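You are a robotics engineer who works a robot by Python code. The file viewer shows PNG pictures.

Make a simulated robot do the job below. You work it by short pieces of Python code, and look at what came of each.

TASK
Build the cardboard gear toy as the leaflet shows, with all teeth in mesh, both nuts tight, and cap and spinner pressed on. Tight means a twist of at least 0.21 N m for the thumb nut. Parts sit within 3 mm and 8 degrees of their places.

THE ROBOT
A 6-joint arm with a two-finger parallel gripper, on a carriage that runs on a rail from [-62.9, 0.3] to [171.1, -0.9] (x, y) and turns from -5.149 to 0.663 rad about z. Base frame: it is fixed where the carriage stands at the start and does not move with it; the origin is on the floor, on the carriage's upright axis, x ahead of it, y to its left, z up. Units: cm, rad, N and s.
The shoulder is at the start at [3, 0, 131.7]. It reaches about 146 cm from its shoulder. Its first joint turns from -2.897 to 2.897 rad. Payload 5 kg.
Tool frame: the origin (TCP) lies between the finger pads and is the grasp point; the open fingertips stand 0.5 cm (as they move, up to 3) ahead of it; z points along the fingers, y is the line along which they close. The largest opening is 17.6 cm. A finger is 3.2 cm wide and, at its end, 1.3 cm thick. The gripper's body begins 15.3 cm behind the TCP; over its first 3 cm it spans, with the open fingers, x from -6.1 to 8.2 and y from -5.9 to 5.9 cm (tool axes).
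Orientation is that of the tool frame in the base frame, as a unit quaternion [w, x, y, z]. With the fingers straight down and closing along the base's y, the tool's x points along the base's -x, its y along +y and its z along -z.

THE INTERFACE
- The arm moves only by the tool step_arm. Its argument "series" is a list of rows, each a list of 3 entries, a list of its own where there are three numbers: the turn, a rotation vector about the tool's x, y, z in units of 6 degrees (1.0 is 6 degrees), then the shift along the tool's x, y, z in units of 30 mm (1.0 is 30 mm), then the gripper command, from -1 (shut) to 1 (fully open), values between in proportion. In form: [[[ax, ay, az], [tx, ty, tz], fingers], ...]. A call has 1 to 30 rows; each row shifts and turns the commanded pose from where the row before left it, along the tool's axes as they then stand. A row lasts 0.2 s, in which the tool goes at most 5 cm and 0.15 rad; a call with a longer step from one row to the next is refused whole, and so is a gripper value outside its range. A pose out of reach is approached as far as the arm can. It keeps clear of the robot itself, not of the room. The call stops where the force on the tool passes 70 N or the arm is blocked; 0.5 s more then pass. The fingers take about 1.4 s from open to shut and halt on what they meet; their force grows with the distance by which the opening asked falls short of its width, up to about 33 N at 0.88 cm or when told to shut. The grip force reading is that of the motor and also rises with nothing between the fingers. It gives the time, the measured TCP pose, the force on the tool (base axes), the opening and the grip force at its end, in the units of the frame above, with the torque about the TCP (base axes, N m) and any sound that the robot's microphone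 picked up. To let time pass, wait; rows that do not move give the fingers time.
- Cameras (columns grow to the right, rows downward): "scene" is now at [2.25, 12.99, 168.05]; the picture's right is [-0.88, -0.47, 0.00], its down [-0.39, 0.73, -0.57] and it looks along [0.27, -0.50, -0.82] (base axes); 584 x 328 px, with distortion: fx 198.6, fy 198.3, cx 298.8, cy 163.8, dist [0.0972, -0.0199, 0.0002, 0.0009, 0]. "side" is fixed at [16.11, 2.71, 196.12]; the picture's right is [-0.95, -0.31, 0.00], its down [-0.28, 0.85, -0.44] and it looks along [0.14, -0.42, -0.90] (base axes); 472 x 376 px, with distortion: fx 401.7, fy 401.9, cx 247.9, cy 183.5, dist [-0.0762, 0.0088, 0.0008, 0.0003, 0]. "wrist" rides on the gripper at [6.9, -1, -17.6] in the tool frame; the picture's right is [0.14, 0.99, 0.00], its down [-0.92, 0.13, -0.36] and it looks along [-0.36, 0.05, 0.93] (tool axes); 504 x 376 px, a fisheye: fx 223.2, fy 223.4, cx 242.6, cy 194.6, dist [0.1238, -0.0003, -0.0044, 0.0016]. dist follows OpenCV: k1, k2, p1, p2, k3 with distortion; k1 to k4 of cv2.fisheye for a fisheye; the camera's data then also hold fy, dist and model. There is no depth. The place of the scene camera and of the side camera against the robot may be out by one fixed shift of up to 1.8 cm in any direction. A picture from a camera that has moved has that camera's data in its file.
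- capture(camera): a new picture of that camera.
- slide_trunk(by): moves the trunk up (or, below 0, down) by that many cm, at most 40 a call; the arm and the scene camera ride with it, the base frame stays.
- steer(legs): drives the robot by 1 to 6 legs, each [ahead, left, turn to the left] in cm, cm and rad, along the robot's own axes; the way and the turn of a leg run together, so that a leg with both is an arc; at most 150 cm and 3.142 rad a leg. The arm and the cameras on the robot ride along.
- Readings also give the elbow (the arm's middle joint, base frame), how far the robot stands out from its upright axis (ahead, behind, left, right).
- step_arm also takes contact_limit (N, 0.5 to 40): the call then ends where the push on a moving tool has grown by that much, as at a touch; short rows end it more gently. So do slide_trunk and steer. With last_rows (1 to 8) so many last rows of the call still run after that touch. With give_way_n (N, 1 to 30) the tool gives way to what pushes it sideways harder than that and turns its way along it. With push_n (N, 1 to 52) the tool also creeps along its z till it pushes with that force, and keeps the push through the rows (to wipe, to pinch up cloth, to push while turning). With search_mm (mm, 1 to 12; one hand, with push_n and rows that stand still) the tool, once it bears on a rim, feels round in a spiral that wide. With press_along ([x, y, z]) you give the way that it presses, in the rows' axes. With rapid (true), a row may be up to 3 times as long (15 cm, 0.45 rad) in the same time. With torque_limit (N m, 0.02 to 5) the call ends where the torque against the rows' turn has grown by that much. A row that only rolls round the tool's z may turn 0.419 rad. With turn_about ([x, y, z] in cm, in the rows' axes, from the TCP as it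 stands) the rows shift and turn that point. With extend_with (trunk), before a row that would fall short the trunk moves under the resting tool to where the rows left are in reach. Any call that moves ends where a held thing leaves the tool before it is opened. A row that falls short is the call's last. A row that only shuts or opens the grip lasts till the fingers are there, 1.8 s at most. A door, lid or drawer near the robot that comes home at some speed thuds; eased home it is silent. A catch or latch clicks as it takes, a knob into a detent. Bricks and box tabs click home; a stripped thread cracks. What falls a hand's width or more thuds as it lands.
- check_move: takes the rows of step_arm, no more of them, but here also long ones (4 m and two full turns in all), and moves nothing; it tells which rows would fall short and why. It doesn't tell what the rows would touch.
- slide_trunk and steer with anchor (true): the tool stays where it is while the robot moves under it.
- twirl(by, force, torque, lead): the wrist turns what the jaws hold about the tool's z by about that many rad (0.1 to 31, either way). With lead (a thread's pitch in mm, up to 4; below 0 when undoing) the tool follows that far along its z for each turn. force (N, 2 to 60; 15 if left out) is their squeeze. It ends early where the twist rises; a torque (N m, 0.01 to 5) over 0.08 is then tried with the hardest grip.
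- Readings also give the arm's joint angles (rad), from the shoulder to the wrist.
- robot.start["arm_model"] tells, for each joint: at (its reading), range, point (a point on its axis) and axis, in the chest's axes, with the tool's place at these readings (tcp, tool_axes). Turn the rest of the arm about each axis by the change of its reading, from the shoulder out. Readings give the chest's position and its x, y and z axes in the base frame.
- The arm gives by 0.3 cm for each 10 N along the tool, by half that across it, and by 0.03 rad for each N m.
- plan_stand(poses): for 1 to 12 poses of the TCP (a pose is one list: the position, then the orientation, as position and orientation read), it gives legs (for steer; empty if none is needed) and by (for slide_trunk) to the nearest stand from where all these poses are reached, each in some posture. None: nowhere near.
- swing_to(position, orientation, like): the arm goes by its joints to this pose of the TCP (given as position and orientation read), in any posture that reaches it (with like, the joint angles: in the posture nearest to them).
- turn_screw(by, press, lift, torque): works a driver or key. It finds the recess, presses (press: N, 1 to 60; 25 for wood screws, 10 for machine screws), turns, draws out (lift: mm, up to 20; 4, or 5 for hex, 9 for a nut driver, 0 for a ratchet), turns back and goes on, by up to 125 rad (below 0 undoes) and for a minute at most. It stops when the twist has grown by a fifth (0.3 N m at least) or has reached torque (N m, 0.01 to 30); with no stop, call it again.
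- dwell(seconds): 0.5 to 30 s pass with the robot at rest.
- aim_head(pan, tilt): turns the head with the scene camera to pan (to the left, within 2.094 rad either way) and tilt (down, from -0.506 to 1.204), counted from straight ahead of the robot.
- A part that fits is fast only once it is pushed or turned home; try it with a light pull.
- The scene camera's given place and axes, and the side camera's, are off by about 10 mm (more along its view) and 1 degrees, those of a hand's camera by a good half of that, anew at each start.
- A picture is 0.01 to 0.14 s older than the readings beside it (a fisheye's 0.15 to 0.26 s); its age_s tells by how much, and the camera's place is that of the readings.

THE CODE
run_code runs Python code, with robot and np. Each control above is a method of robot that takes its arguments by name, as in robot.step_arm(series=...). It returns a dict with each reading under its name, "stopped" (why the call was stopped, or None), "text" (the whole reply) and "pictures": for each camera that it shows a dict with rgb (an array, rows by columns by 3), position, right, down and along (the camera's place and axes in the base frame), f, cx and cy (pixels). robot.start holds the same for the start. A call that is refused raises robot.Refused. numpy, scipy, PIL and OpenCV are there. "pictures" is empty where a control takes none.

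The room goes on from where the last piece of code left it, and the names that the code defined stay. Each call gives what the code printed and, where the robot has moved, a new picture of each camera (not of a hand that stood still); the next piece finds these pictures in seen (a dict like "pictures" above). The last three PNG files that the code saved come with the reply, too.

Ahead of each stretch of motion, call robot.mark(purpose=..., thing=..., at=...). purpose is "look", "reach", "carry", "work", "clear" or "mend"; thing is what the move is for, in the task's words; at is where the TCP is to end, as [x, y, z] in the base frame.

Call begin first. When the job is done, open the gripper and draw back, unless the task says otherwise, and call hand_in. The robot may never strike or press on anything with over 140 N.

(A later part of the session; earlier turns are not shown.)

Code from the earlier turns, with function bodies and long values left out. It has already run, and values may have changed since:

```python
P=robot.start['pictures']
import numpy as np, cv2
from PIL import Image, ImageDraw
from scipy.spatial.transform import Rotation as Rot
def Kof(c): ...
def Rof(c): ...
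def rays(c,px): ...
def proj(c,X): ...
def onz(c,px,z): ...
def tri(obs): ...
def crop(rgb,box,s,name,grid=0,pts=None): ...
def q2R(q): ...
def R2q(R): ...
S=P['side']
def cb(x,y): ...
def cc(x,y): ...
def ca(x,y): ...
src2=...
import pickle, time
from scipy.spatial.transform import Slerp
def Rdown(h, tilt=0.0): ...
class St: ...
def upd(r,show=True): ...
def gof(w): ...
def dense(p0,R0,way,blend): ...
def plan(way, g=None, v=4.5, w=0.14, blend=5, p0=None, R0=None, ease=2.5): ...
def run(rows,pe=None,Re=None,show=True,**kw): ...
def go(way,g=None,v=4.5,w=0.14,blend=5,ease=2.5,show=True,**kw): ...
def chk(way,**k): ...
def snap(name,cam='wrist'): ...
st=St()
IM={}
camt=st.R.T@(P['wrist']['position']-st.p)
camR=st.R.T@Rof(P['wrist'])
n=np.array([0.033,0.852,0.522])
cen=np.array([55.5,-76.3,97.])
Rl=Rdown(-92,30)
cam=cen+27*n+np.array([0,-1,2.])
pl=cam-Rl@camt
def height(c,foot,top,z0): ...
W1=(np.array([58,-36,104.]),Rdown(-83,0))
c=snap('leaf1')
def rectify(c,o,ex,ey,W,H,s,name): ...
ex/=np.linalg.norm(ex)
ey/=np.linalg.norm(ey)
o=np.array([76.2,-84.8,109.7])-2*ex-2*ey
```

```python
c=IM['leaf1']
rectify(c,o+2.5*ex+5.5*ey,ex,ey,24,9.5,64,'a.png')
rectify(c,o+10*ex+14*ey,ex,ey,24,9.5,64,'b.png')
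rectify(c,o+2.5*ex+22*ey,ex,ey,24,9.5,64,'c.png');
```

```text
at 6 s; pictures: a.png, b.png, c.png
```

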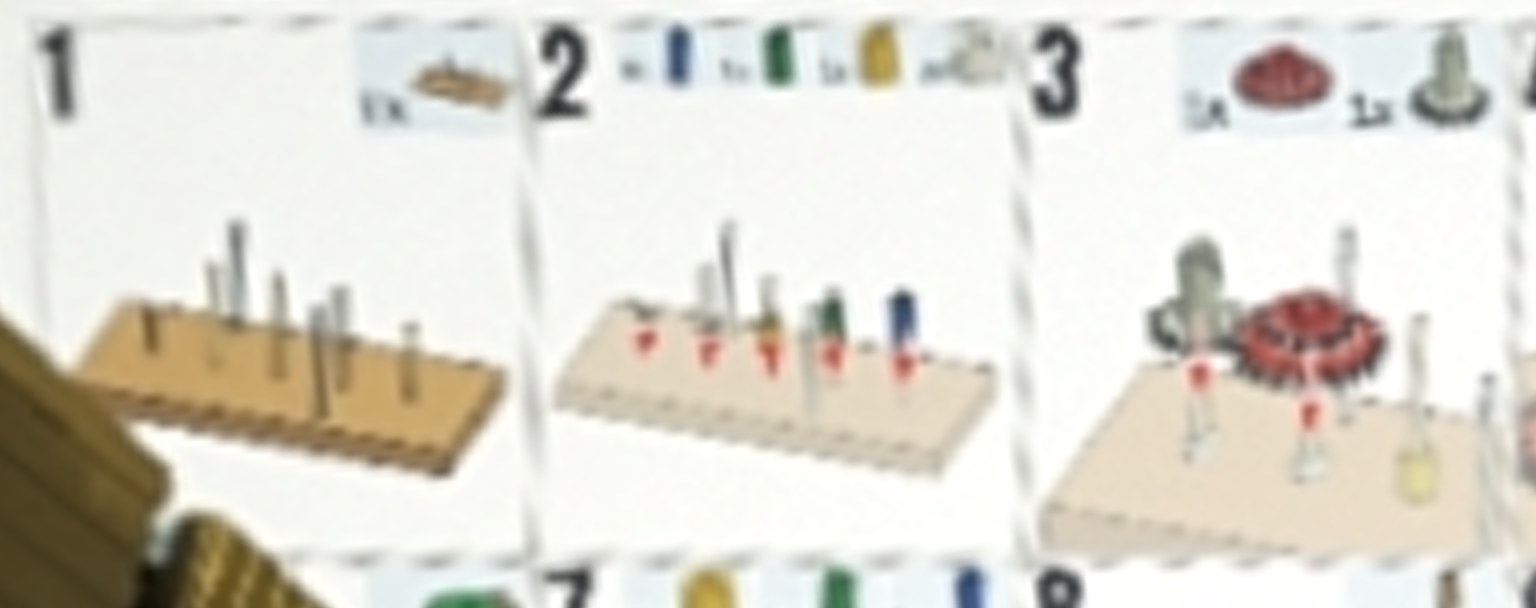

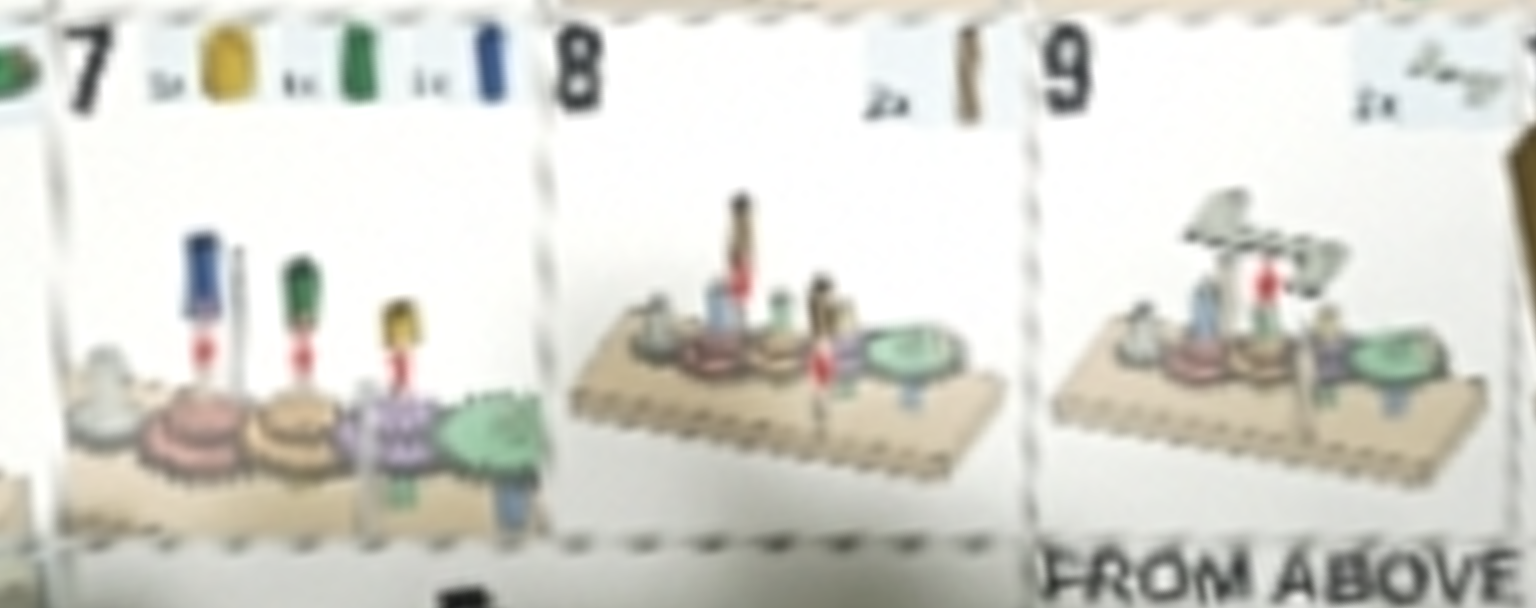

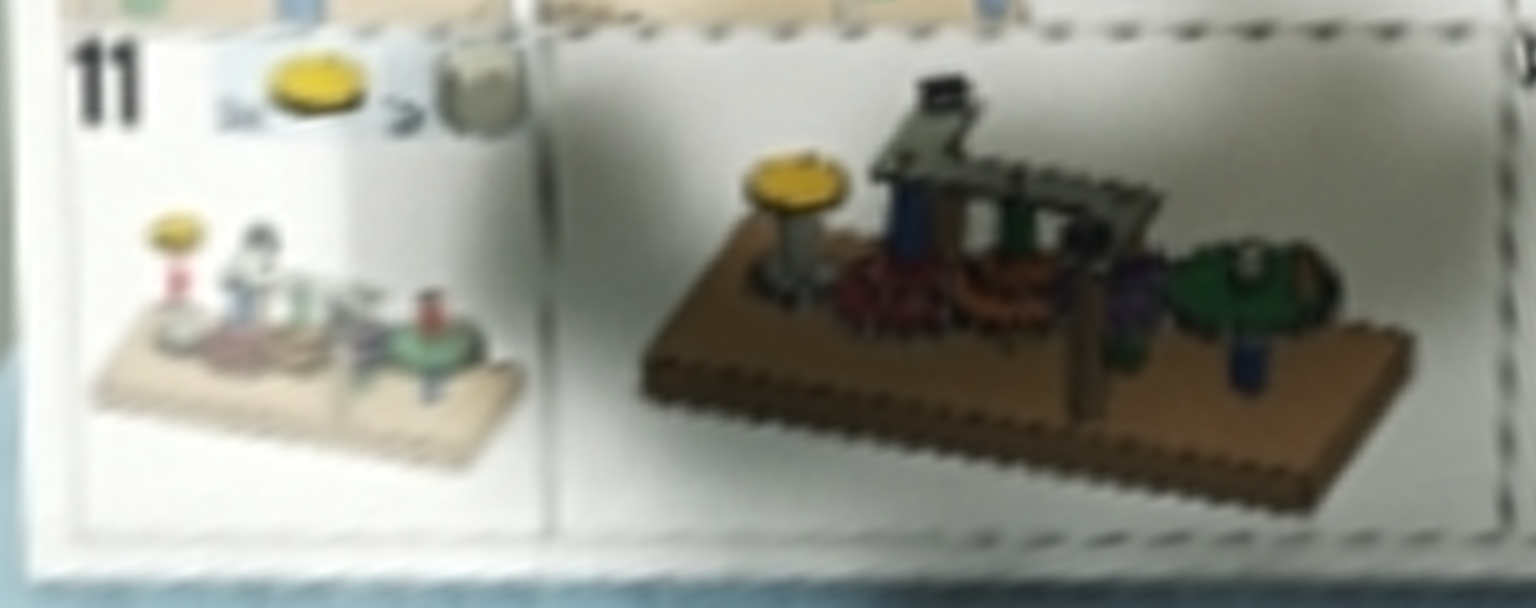

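```python
r=robot.capture(camera='wrist'); print(r['text']); print(r.keys())
for k in ['w0','w1','leaf1']:
    c=IM[k]; print(k,(c['tR'].T@(c['position']-c['tp'])).round(3),np.degrees(Rot.from_matrix(camR.T@c['tR'].T@Rof(c)).as_rotvec()).round(2))
AM=robot.start['arm_model']
src3=r'''
JI=[0,1,3,4,5,6]
def fk(q,base=(0,0,131.7),pts=False):
    R=np.eye(3);t=np.zeros(3);out=[]
    for j,i in enumerate(JI):
        a=np.array(AM['axis'][i]);a=a/np.linalg.norm(a);p=np.array(AM['point'][i])
        out.append(R@p+t+base)
        Rj=Rot.from_rotvec(a*(q[j]-AM['at'][i])).as_matrix()
        t=R@(p-Rj@p)+t;R=R@Rj
    P_=R@np.array(AM['tcp'])+t+np.array(base);RR=R@np.array(AM['tool_axes']).T
    return (P_,RR,out) if pts else (P_,RR)
from scipy.optimize import least_squares
LO=np.array([AM['range'][i][0] for i in JI]);HI=np.array([AM['range'][i][1] for i in JI])
def ik(p,R,base,q0=None):
    if q0 is None:
        az=np.arctan2(p[1]-base[1],p[0]-base[0]-3); h=np.arctan2(-R[1,0],-R[0,0])
        q0=np.array([-az,.7,2.,0,.5,(az-h+np.pi)%(2*np.pi)-np.pi])
    q0=np.clip(q0,LO+1e-3,HI-1e-3)
    def f(q):
        P_,RR=fk(q,base); return np.r_[P_-p,30*Rot.from_matrix(R.T@RR).as_rotvec()]
    s=least_squares(f,q0,bounds=(LO,HI)); return s.x.round(2),round(float(np.linalg.norm(s.fun)),2)
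'''
open('lib3.py','w').write(src3); exec(src3)
q=np.array(st.r['joint angles'])[JI]; print(fk(q,st.r['chest position']),st.p)
for bx in [-25,-30,-35]:
    print(bx)
    for n_,p_,R_ in [('white',(3.5,-40.3,87.5),Rdown(-90)),('white up',(3.5,-40.3,100),Rdown(-90)),('lying',(7.3,-28.9,87.5),Rdown(-90)),('lying t+',(7.3,-27,87),Rdown(-90,45)),('lying t-',(7.3,-31,87),Rdown(-90,-45)),('bridge',(-8,-40,100),Rdown(-90)),('G4',(71,-34.4,100),Rdown(0)),('G4',(71,-34.4,88),Rdown(0)),('Pb',(64.5,-41.4,104),Rdown(0))]:
        print('  ',n_,ik(np.array(p_),R_,np.array([bx,0,131.7])))
```

```text
taken
dict_keys(['stopped', 'text', 'taken', 'pictures'])
w0 [  6.77  -1.1  -17.6 ] [0. 0. 0.]
w1 [  6.875  -0.916 -17.544] [ 0.14 -0.02  0.06]
leaf1 [  6.809  -0.811 -17.654] [-0.04 -0.01  0.1 ]
(array([ 56.92619405, -69.08578341, 101.16260525]), array([[ 2.79347039e-02,  9.99500272e-01, -1.47938582e-02],
       [ 8.70116810e-01, -3.15983322e-02, -4.91831569e-01],
       [-4.92053249e-01,  8.66784536e-04, -8.70564678e-01]])) [ 57.   -69.08 101.13]
-25
   white (array([ 1.01,  0.92,  2.46, -0.  , -0.24,  0.56]), 0.0)
   white up (array([ 1.01,  0.66,  2.49, -0.01, -0.  ,  0.57]), 0.0)
   lying (array([ 0.78,  0.94,  2.57, -0.  , -0.35,  0.79]), 0.93)
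   lying t+ (array([ 0.19,  1.04,  2.41, -1.53,  0.68,  3.  ]), 14.72)
   lying t- (array([ 1.08,  1.09,  2.1 ,  0.52,  0.74, -0.03]), 0.0)
   bridge (array([ 1.23,  0.65,  2.57, -0.  , -0.05,  0.34]), 1.03)
   G4 (array([ 0.35,  1.07,  1.16,  0.  ,  0.91, -0.35]), 0.0)
   G4 (array([ 0.35,  1.2 ,  1.14,  0.  ,  0.8 , -0.35]), 0.0)
   Pb (array([ 0.45,  0.99,  1.27,  0.  ,  0.88, -0.45]), 0.0)
-30
   white (array([ 0.92,  0.91,  2.4 , -0.  , -0.17,  0.65]), 0.0)
   white up (array([0.92, 0.66, 2.43, 0.  , 0.05, 0.65]), 0.0)
   lying (array([ 0.7 ,  0.93,  2.52, -0.  , -0.31,  0.87]), 0.0)
   lying t+ (array([ 0.16,  1.04,  2.36, -1.51,  0.7 ,  3.  ]), 12.74)
   lying t- (array([1.01, 1.09, 2.04, 0.56, 0.79, 0.  ]), 0.0)
   bridge (array([ 1.13,  0.65,  2.56, -0.  , -0.07,  0.44]), 0.0)
   G4 (array([ 0.34,  1.16,  0.96,  0.  ,  1.03, -0.34]), 0.0)
   G4 (array([ 0.34,  1.28,  0.93,  0.  ,  0.93, -0.34]), 0.0)
   Pb (array([ 0.42,  1.06,  1.1 ,  0.  ,  0.98, -0.42]), 0.0)
-35
   white (array([ 0.85,  0.91,  2.33, -0.  , -0.1 ,  0.72]), 0.0)
   white up (array([0.85, 0.68, 2.36, 0.  , 0.11, 0.72]), 0.0)
   lying (array([ 0.63,  0.92,  2.44, -0.  , -0.21,  0.94]), 0.0)
   lying t+ (array([ 0.13,  1.05,  2.3 , -1.5 ,  0.71,  3.  ]), 10.81)
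   lying t- (array([0.95, 1.1 , 1.98, 0.59, 0.83, 0.05]), 0.0)
   bridge (array([ 1.03,  0.66,  2.51, -0.  , -0.02,  0.54]), 0.0)
   G4 (array([ 0.32,  1.27,  0.69,  0.  ,  1.18, -0.32]), 0.0)
   G4 (array([ 0.32,  1.39,  0.66,  0.  ,  1.09, -0.32]), 0.0)
   Pb (array([ 0.41,  1.14,  0.89,  0.  ,  1.1 , -0.41]), 0.0)
at 6 s; pictures: none, as the robot has not moved
```

```python
robot.mark(purpose='reach',thing='white spacer',at=[22,-44,104])
go([(np.array([52,-44,104.]),Rdown(-80))],g=1)
c=snap('w2'); crop(c,(0,0,504,376),2.5,'a.png',grid=20)
r=robot.steer(legs=[[-30,0,0]]); upd(r); st.cp=st.p.copy(); st.cR=st.R.copy(); print(r['robot x, y, heading'],r['chest position'])
c=snap('w3'); crop(c,(0,0,504,376),2.5,'b.png',grid=20)
```

```text
t 8.2 p [52.14, -44.28, 104.12] h -80.0 z [ 0.    -0.003 -1.   ] F [-0.6, -0.1, 0.2] T [-0.01, 0.03, 0.02] open 17.62 0.1  
   > joints allow a turn about the tool's z of: [2.269, -3.665]
   err [ 0.14 -0.28  0.12] [-0.16 -0.01 -0.02]
t 10.4 p [22.45, -44.08, 104.1] h -80.3 z [ 0.001  0.002 -1.   ] F [-0.1, -0.2, 0.1] T [0.06, -0.06, 0.0] open 17.62 0.1  
[-29.83, 0.32, -0.003] [-29.53, 0.19, 131.73]
at 10 s; pictures: scene, wrist, side, a.png, b.png
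```

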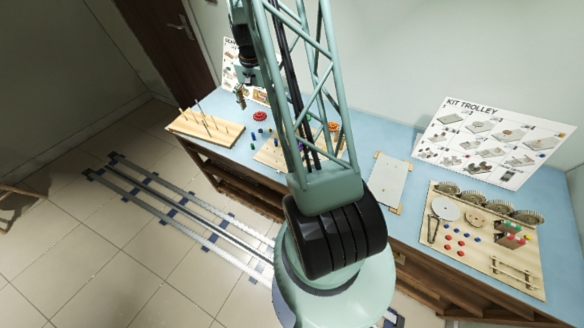

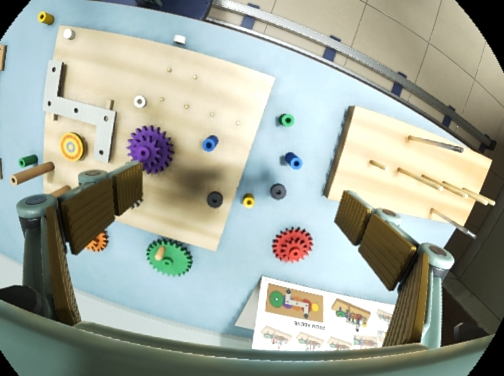

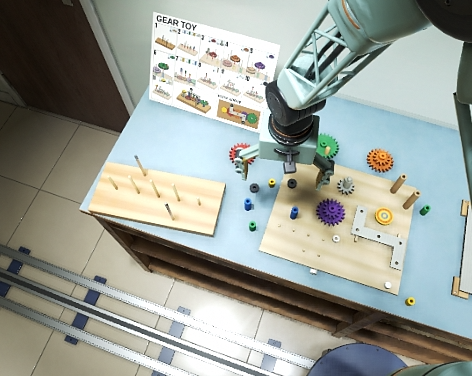

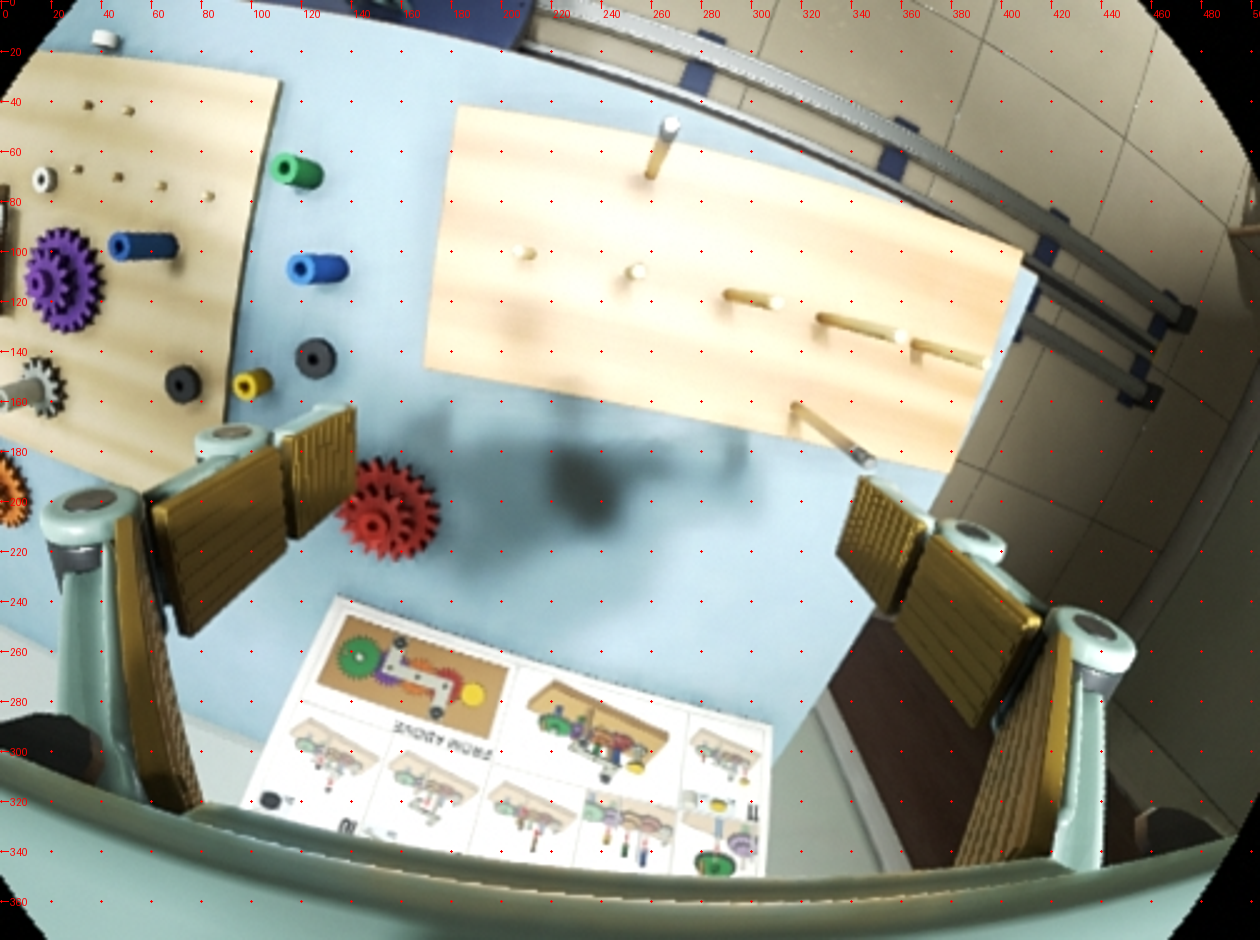

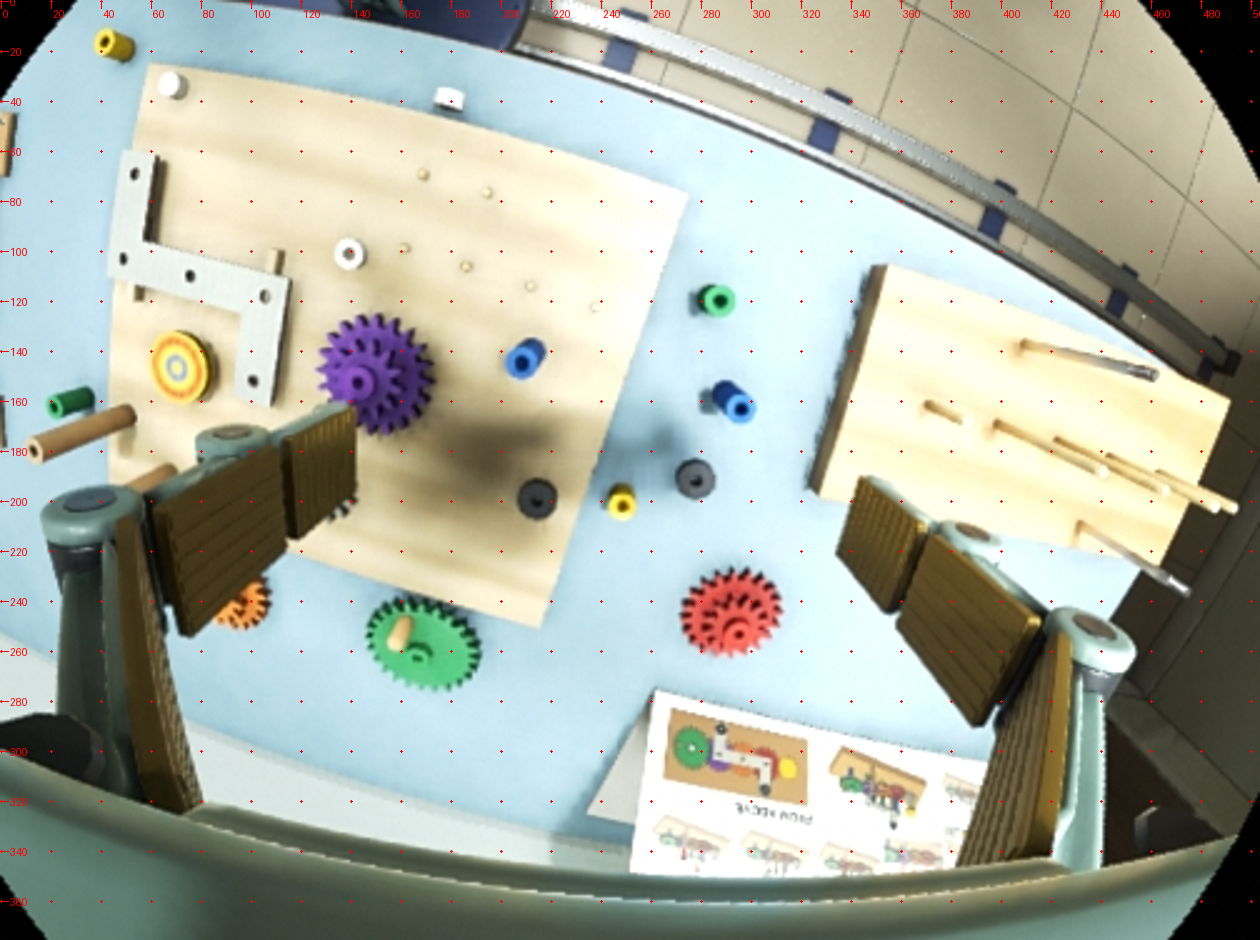

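```python
crop(IM['w3'],(120,25,310,215),7,'a.png',grid=10)
crop(IM['w2'],(5,5,195,195),7,'b.png',grid=10)
crop(IM['w2'],(190,35,410,195),6.5,'c.png',grid=10);
```

```text
at 10 s; pictures: a.png, b.png, c.png
```

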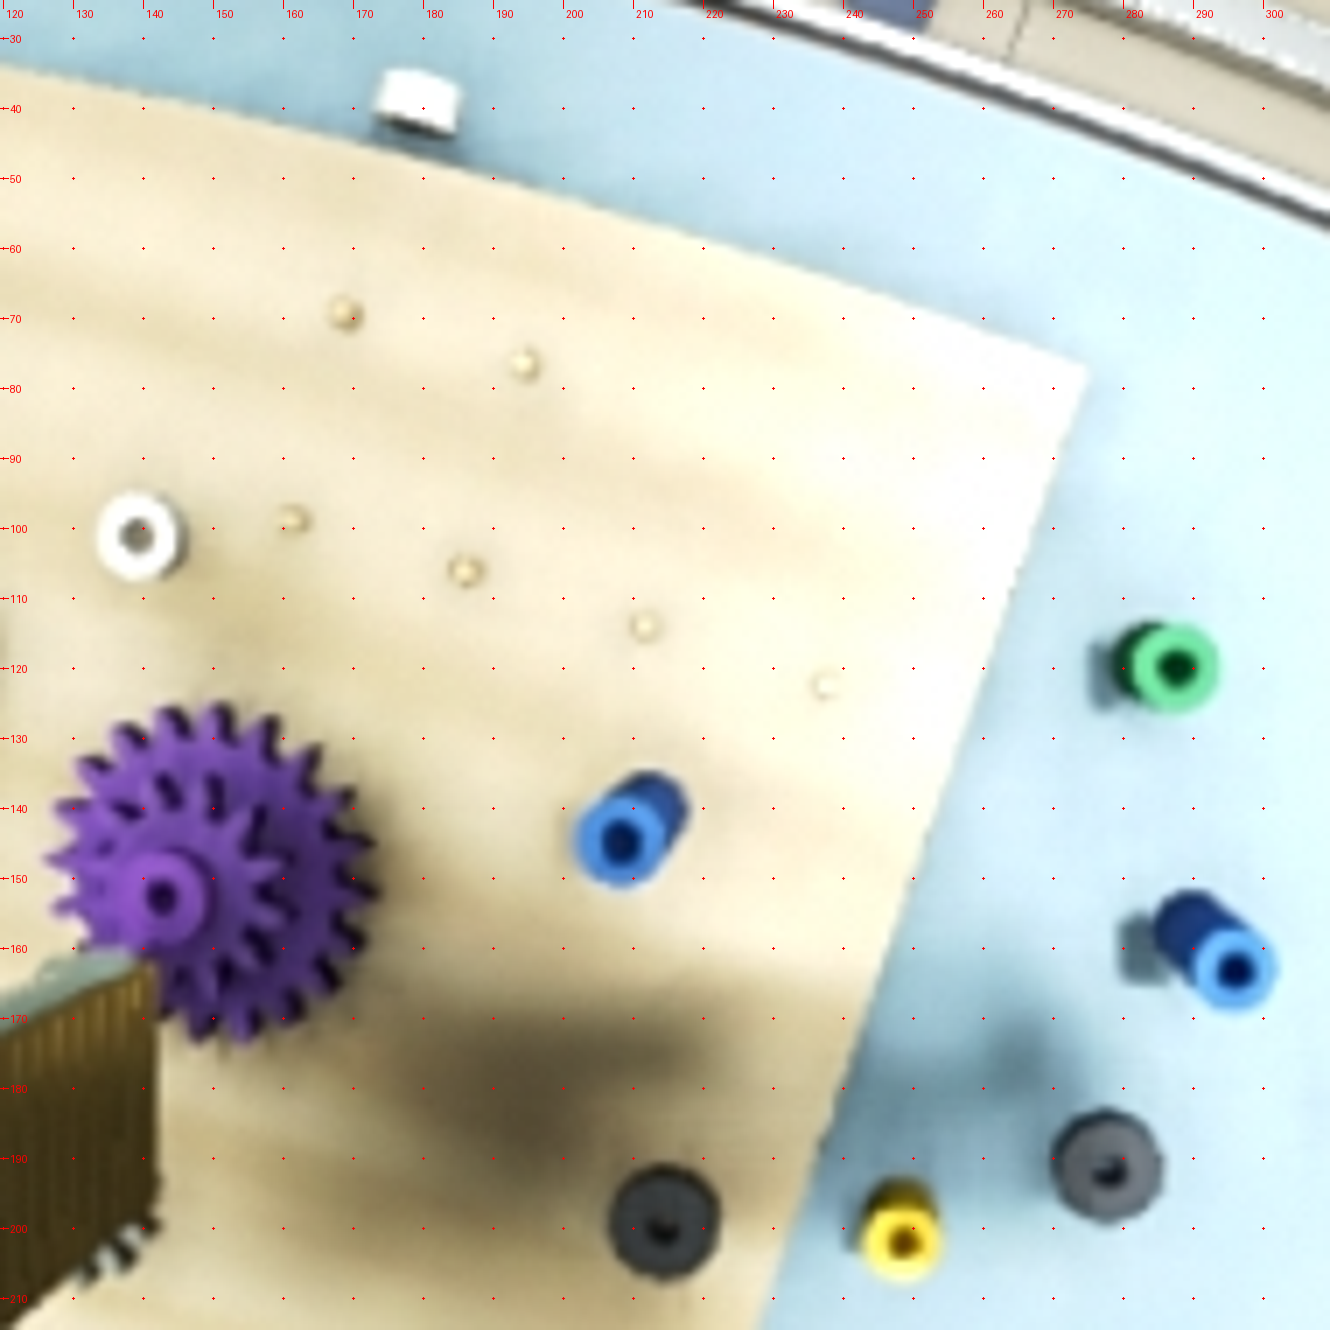

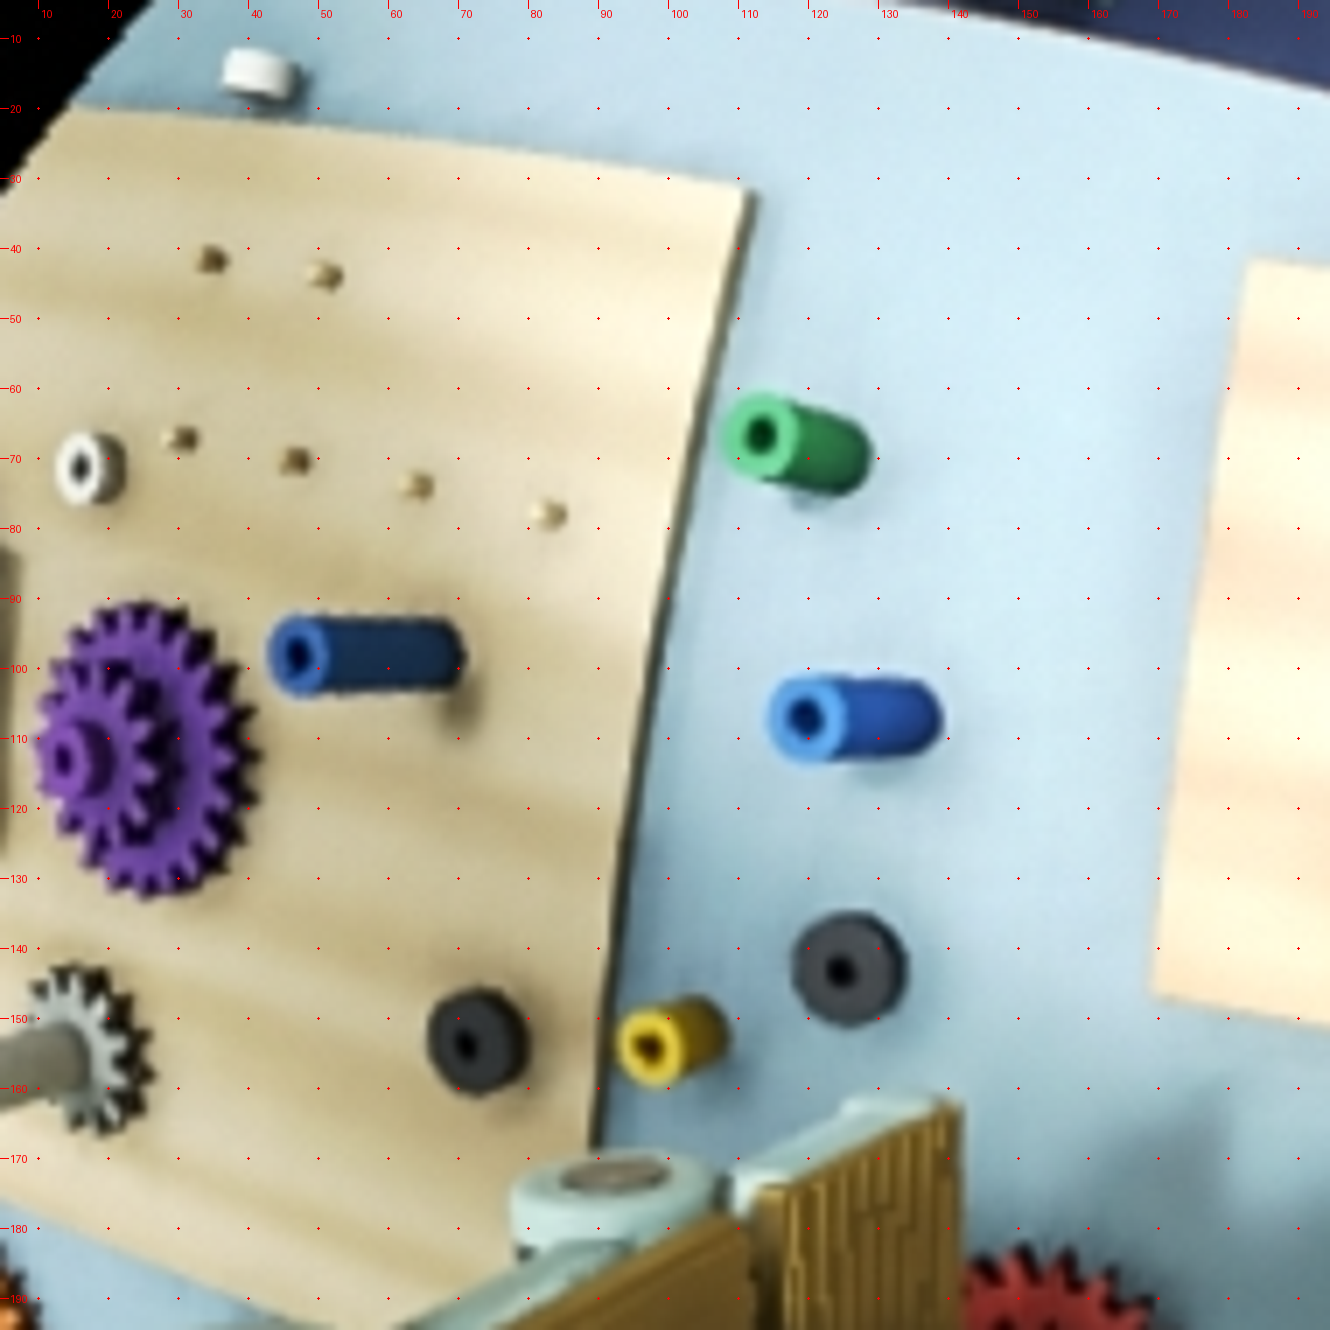

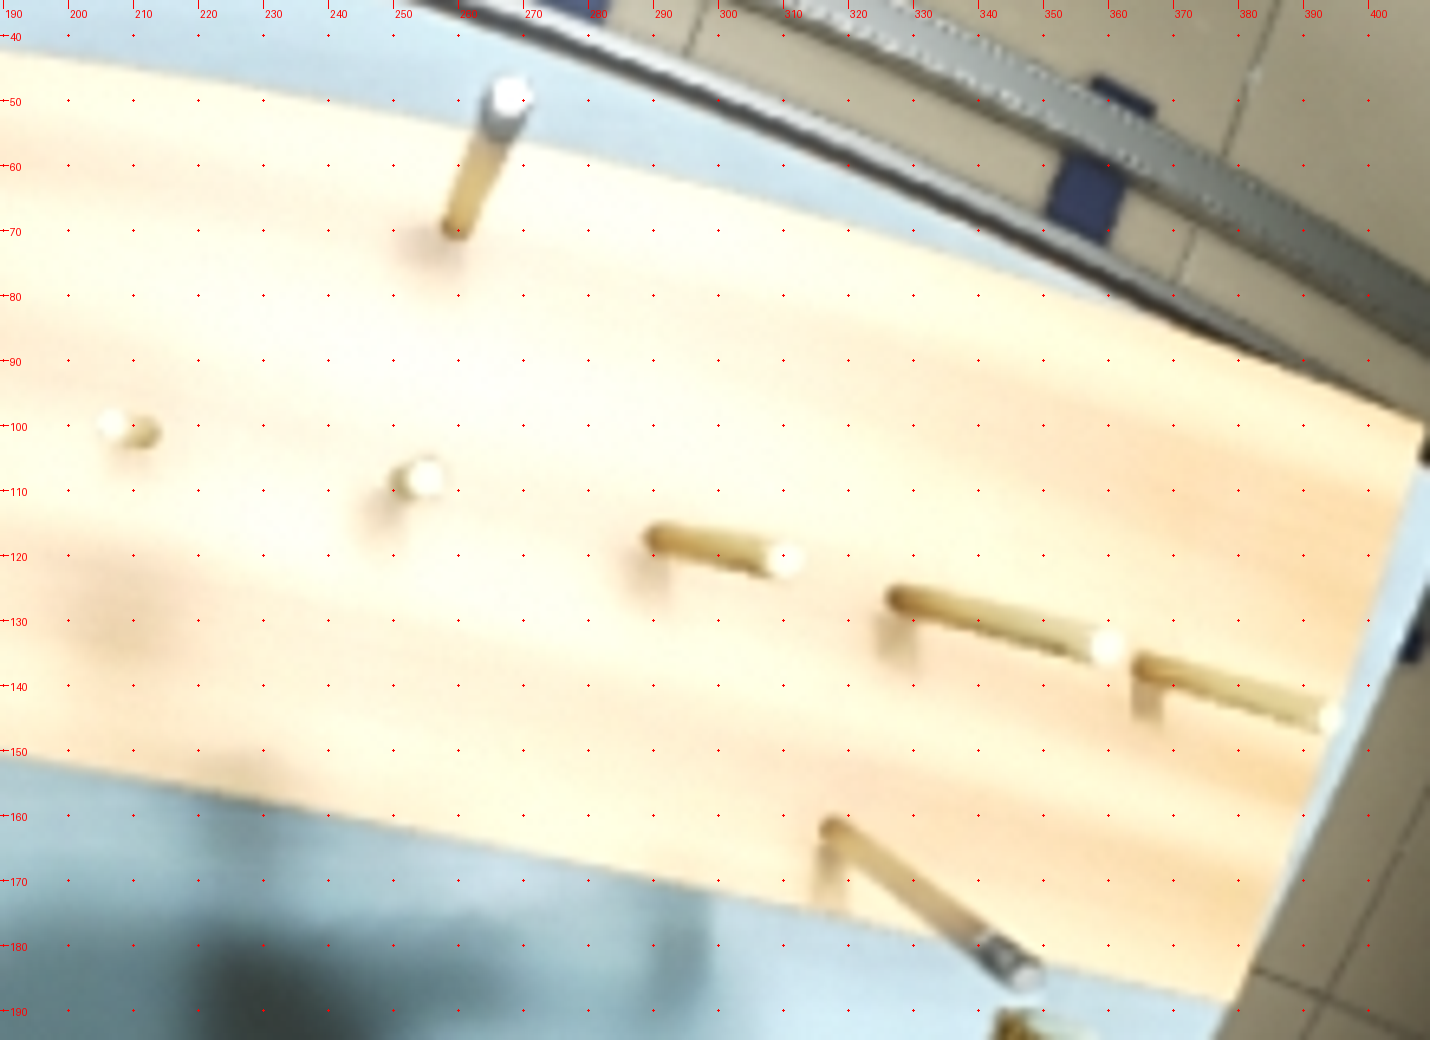

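```python
crop(IM['w1'],(125,85,375,240),6,'a.png',grid=10)
crop(IM['w3'],(315,95,504,245),7.5,'b.png',grid=10)
crop(IM['w1'],(0,55,160,265),6.5,'c.png',grid=10);
```

```text
at 10 s; pictures: a.png, b.png, c.png
```

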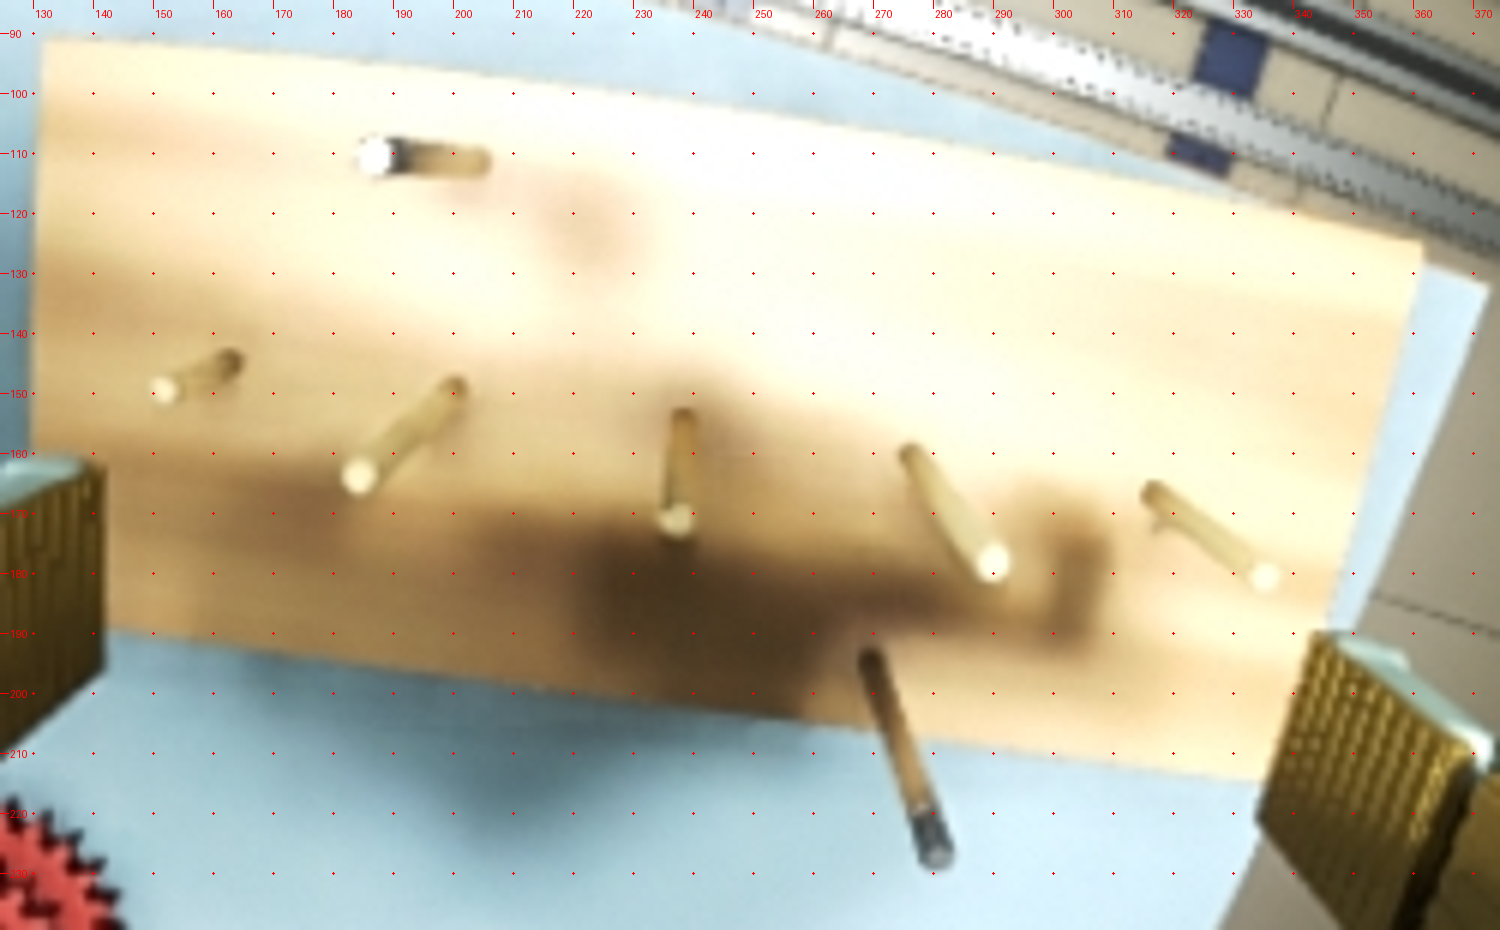

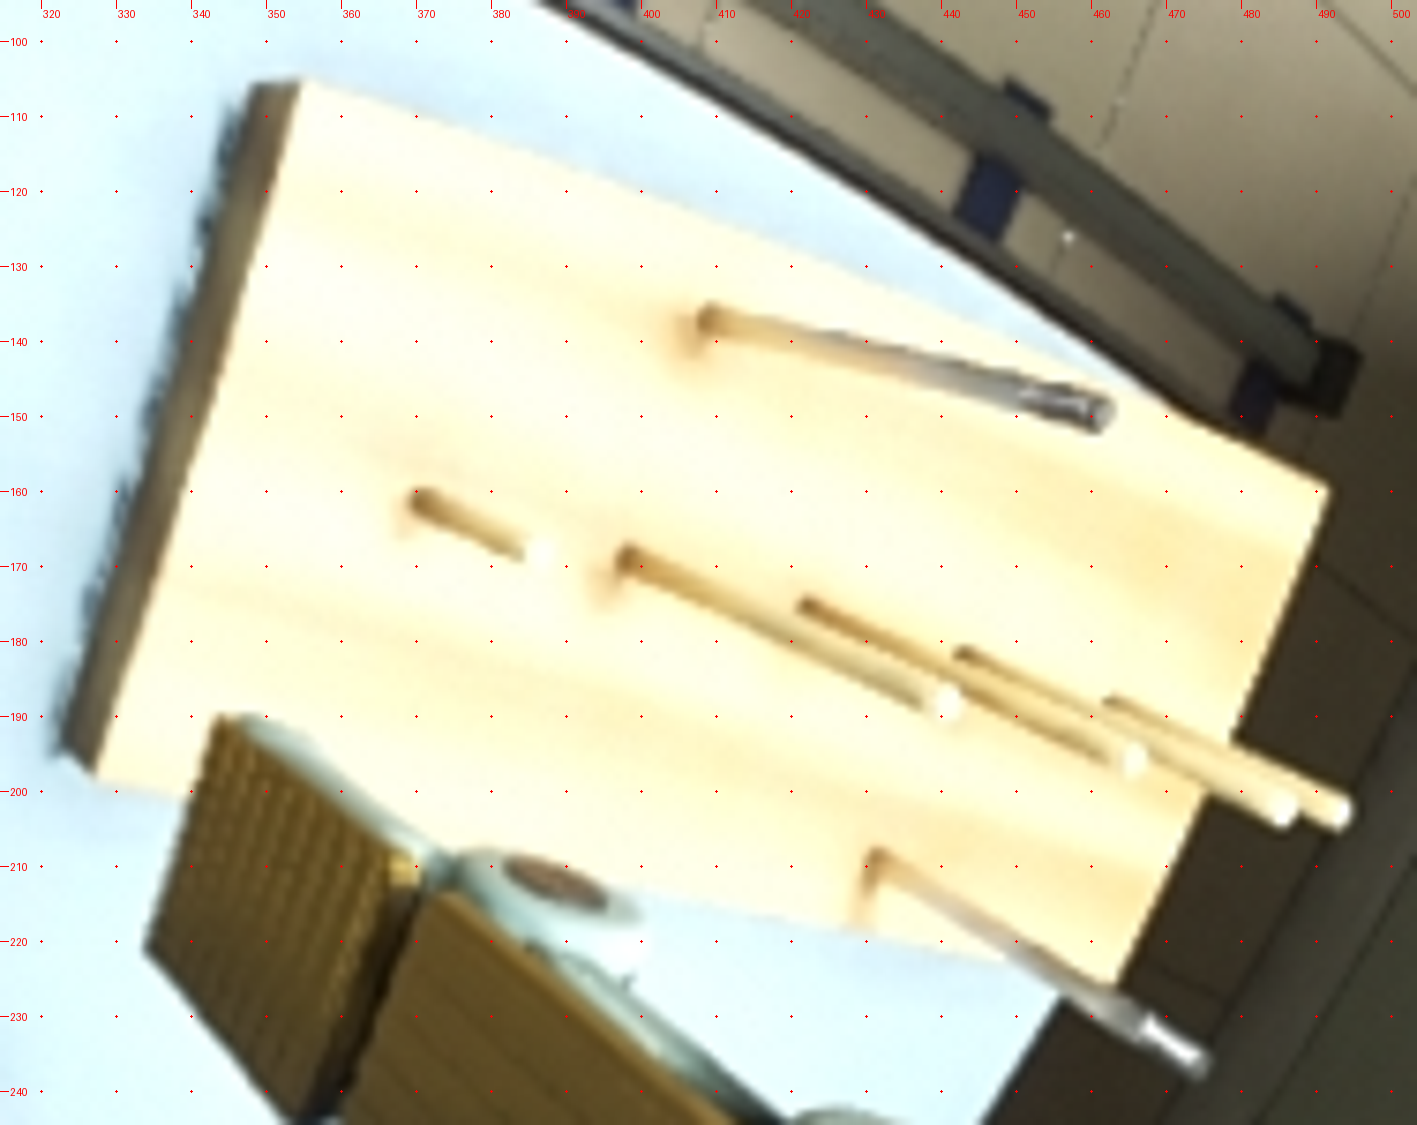

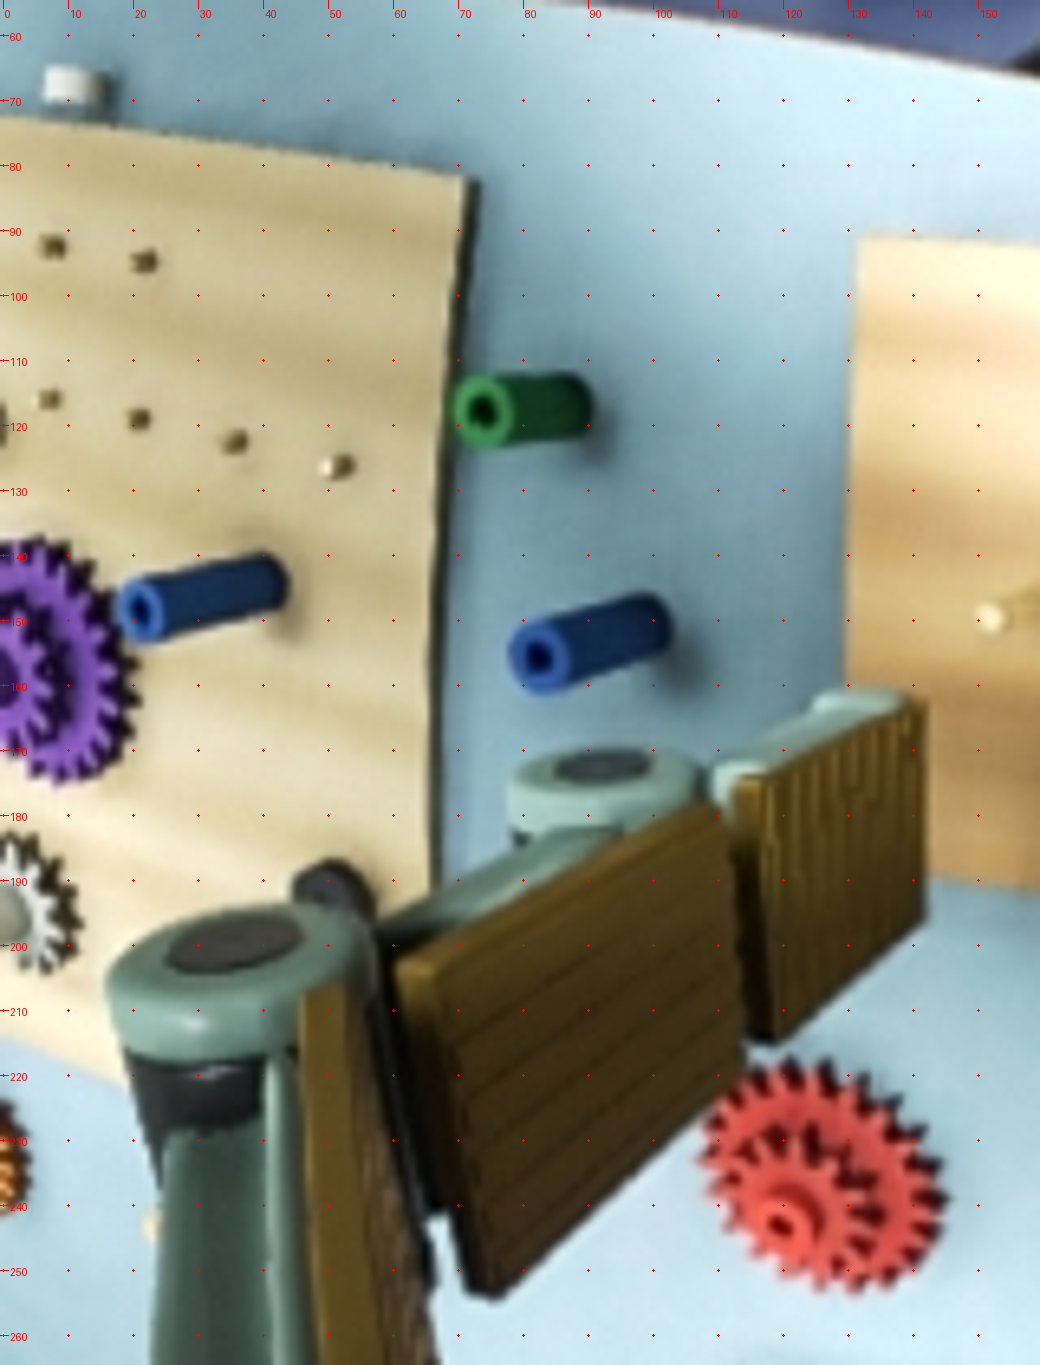

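```python
OBS={}
def add(im,box,s,**pts):
    for k,(X,Y) in pts.items(): OBS[(im,k)]=np.array([box[0]+X/s-.5,box[1]+Y/s-.5])
add('w3',(120,25),7,green1=(1177,667),blue1=(1236,970),blue2=(621,843),yel1=(904,1242),white1=(136,536),purple=(161,896),nut1=(1108,1168),nut2=(663,1227),trayc=(1091,370),lying=(417,100))
add('w2',(5,5),7,green1=(761,434),blue1=(805,717),blue2=(297,655),yel1=(650,1046),white1=(80,467),purple=(63,758),nut1=(841,970),nut2=(466,1044),trayc=(748,188),lying=(258,73),bnl=(1247,258),bfl=(1151,994))
add('w2',(190,35),6.5,Pa=(511,96),Paf=(456,228),G0=(111,424),G0f=(147,433),G1=(427,476),G2=(785,558),G2f=(658,537),G3=(1107,646),G3f=(900,597),G4=(1329,718),G4f=(1144,666),Pb=(1025,973),Pbf=(833,829),bnr=(1426,425),bfr=(1235,1003))
add('w1',(125,85),6,Pa=(374,157),Paf=(478,162),G0=(164,389),G0f=(231,362),G1=(359,476),G1f=(455,389),G2=(677,519),G2f=(683,420),G3=(993,562),G3f=(912,456),G4=(1265,577),G4f=(1154,492),Pb=(937,854),Pbf=(870,659),bnl=(42,37),bnr=(1423,243))
add('w3',(315,95),7.5,Pa=(1103,412),Paf=(710,319),G0=(539,553),G0f=(422,502),G1=(947,703),G1f=(627,559),G2=(1133,760),G2f=(807,607),G3=(1283,810),G4=(1342,811),Pb=(1198,1064),Pbf=(877,860),bnl=(303,78),bfl=(94,777),bnr=(1330,487),bfr=(1113,988))
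add('w1',(0,55),6.5,green1=(483,410),blue1=(540,657),blue2=(140,610),trayc=(468,178),lying=(75,85),red=(781,1225))
src4=r'''
CAMT=np.array([6.87,-0.97,-17.6])
def toolpose(c):
    R=Rof(c)@camR.T; return c['position']-R@CAMT,R
def corr(c,m=None,e=None):
    m=MOUNT if m is None else m
    p,R=toolpose(c)
    if e is not None: p=p+e[:3]; R=Rot.from_rotvec(e[3:]).as_matrix()@R
    Rc=R@Rot.from_rotvec(m[3:6]).as_matrix()@camR
    d=dict(c); d['position']=p+R@(CAMT+m[:3]); d['right'],d['down'],d['along']=Rc.T
    if len(m)>6: d['f']=c['f']*(1+m[6]); d['fy']=c['fy']*(1+m[6])
    return d
MOUNT=np.zeros(7); EPS={}; PT={}
def BA(sp=0.05,sr=0.0008,spx=0.35,extra=None,show=True,sf=0.002):
    global MOUNT,EPS,PT
    from collections import Counter
    cnt=Counter(k for _,k in OBS); names=[k for k in cnt if cnt[k]>=2]
    ims=sorted({i for i,k in OBS if k in names})
    X0=[PT[k] if k in PT else tri([(corr(IM[i]),v) for (i,kk),v in OBS.items() if kk==k])[0] for k in names]
    idx={i:[(names.index(k),v) for (ii,k),v in OBS.items() if ii==i and k in names] for i in ims}
    ni=len(ims)
    def f(x,raw=False):
        m=x[:7];E=x[7:7+6*ni].reshape(-1,6);X=x[7+6*ni:].reshape(-1,3);out=[];rw={}
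        for a,i in enumerate(ims):
            j=[q[0] for q in idx[i]];v=np.array([q[1] for q in idx[i]])
            d=proj(corr(IM[i],m,E[a]),X[j])-v; out.append(d.ravel()/spx); rw[i]=(j,d)
        if raw: return rw
        out+= [m[:3]/0.5,m[3:6]/0.01,m[6:]/sf,(E[:,:3]/sp).ravel(),(E[:,3:]/sr).ravel()]
        D=dict(zip(names,X))
        for k in names:
            if k+'f' in D: out.append((D[k]-D[k+'f'])[:2]/0.02)
        if extra: out.append(np.ravel(extra(D,m)))
        return np.concatenate(out)
    x0=np.r_[MOUNT,np.ravel([EPS.get(i,np.zeros(6)) for i in ims]),np.ravel(X0)]
    s=least_squares(f,x0,loss='soft_l1',f_scale=2,x_scale='jac')
    x=s.x; MOUNT=x[:7]; EPS=dict(zip(ims,x[7:7+6*ni].reshape(-1,6))); PT.update(dict(zip(names,x[7+6*ni:].reshape(-1,3))))
    sd=np.sqrt(np.diag(np.linalg.pinv(s.jac.T@s.jac)))
    print('mount',MOUNT[:3].round(2),np.degrees(MOUNT[3:6]).round(2),MOUNT[6].round(4),'sd',sd[:3].round(2),np.degrees(sd[3:6]).round(2))
    for i,(j,d) in f(x,True).items():
        bad=[(names[a],dd.round(1).tolist()) for a,dd in zip(j,d) if np.linalg.norm(dd)>0.9]
        if show or bad: print(i,len(j),'rms %.2f'%np.sqrt((d**2).mean()),EPS[i][:3].round(2),np.degrees(EPS[i][3:]).round(2),bad)
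    if show:
        for a,k in enumerate(names): print(k,PT[k].round(2),sd[7+6*ni+3*a:][:3].round(2))
def cam(i): return corr(IM[i],None,EPS.get(i))
'''
open('lib4.py','w').write(src4); exec(src4)
BA()
```

```text
mount [ 0.29 -0.31  0.11] [-0.09  0.26 -0.31] -0.0009 sd [0.52 0.53 0.5 ] [0.11 0.12 0.14]
w1 21 rms 0.14 [ 0.06  0.09 -0.01] [ 0.03 -0.04 -0.  ] []
w2 27 rms 0.15 [-0.14 -0.1   0.01] [-0.04  0.08  0.01] []
w3 26 rms 0.14 [0.03 0.   0.  ] [ 0.   -0.03 -0.  ] []
green1 [ 27.34 -36.11  85.87] [0.54 0.53 0.53]
blue1 [ 30.75 -41.98  87.32] [0.53 0.53 0.52]
blue2 [ 16.87 -43.36  88.24] [0.54 0.53 0.53]
yel1 [ 26.15 -51.7   84.51] [0.53 0.53 0.54]
white1 [  2.93 -40.34  83.75] [0.55 0.54 0.57]
purple [  6.43 -48.03  86.42] [0.54 0.54 0.56]
nut1 [ 30.76 -48.54  83.37] [0.53 0.53 0.54]
nut2 [ 20.13 -53.31  84.32] [0.53 0.53 0.54]
trayc [ 23.6  -30.18  82.98] [0.54 0.54 0.53]
lying [  6.78 -28.86  83.13] [0.55 0.54 0.55]
bnl [ 37.34 -29.76  85.05] [0.54 0.53 0.52]
bfl [ 39.49 -46.42  85.01] [0.53 0.53 0.53]
Pa [ 49.98 -30.45  96.95] [0.53 0.53 0.52]
Paf [ 49.99 -30.45  85.11] [0.53 0.53 0.53]
G0 [ 44.4  -37.36  90.05] [0.53 0.53 0.52]
G0f [ 44.41 -37.36  85.12] [0.53 0.53 0.53]
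G1 [ 50.73 -36.58  95.97] [0.53 0.53 0.52]
G2 [ 57.06 -35.78  95.98] [0.53 0.53 0.52]
G2f [ 57.06 -35.77  85.09] [0.53 0.53 0.54]
G3 [ 63.49 -34.99  95.87] [0.53 0.53 0.53]
G3f [ 63.49 -35.    85.08] [0.53 0.53 0.58]
G4 [ 70.63 -34.09  93.23] [0.54 0.53 0.54]
G4f [ 70.63 -34.09  85.05] [0.54 0.53 0.58]
Pb [ 64.19 -41.12  96.88] [0.53 0.53 0.53]
Pbf [ 64.19 -41.12  85.12] [0.53 0.53 0.55]
bnr [ 75.85 -24.88  85.09] [0.55 0.54 0.57]
bfr [ 78.2  -41.67  84.91] [0.59 0.54 0.6 ]
G1f [ 50.73 -36.58  85.12] [0.53 0.53 0.53]
at 10 s; pictures: none, as the robot has not moved
```

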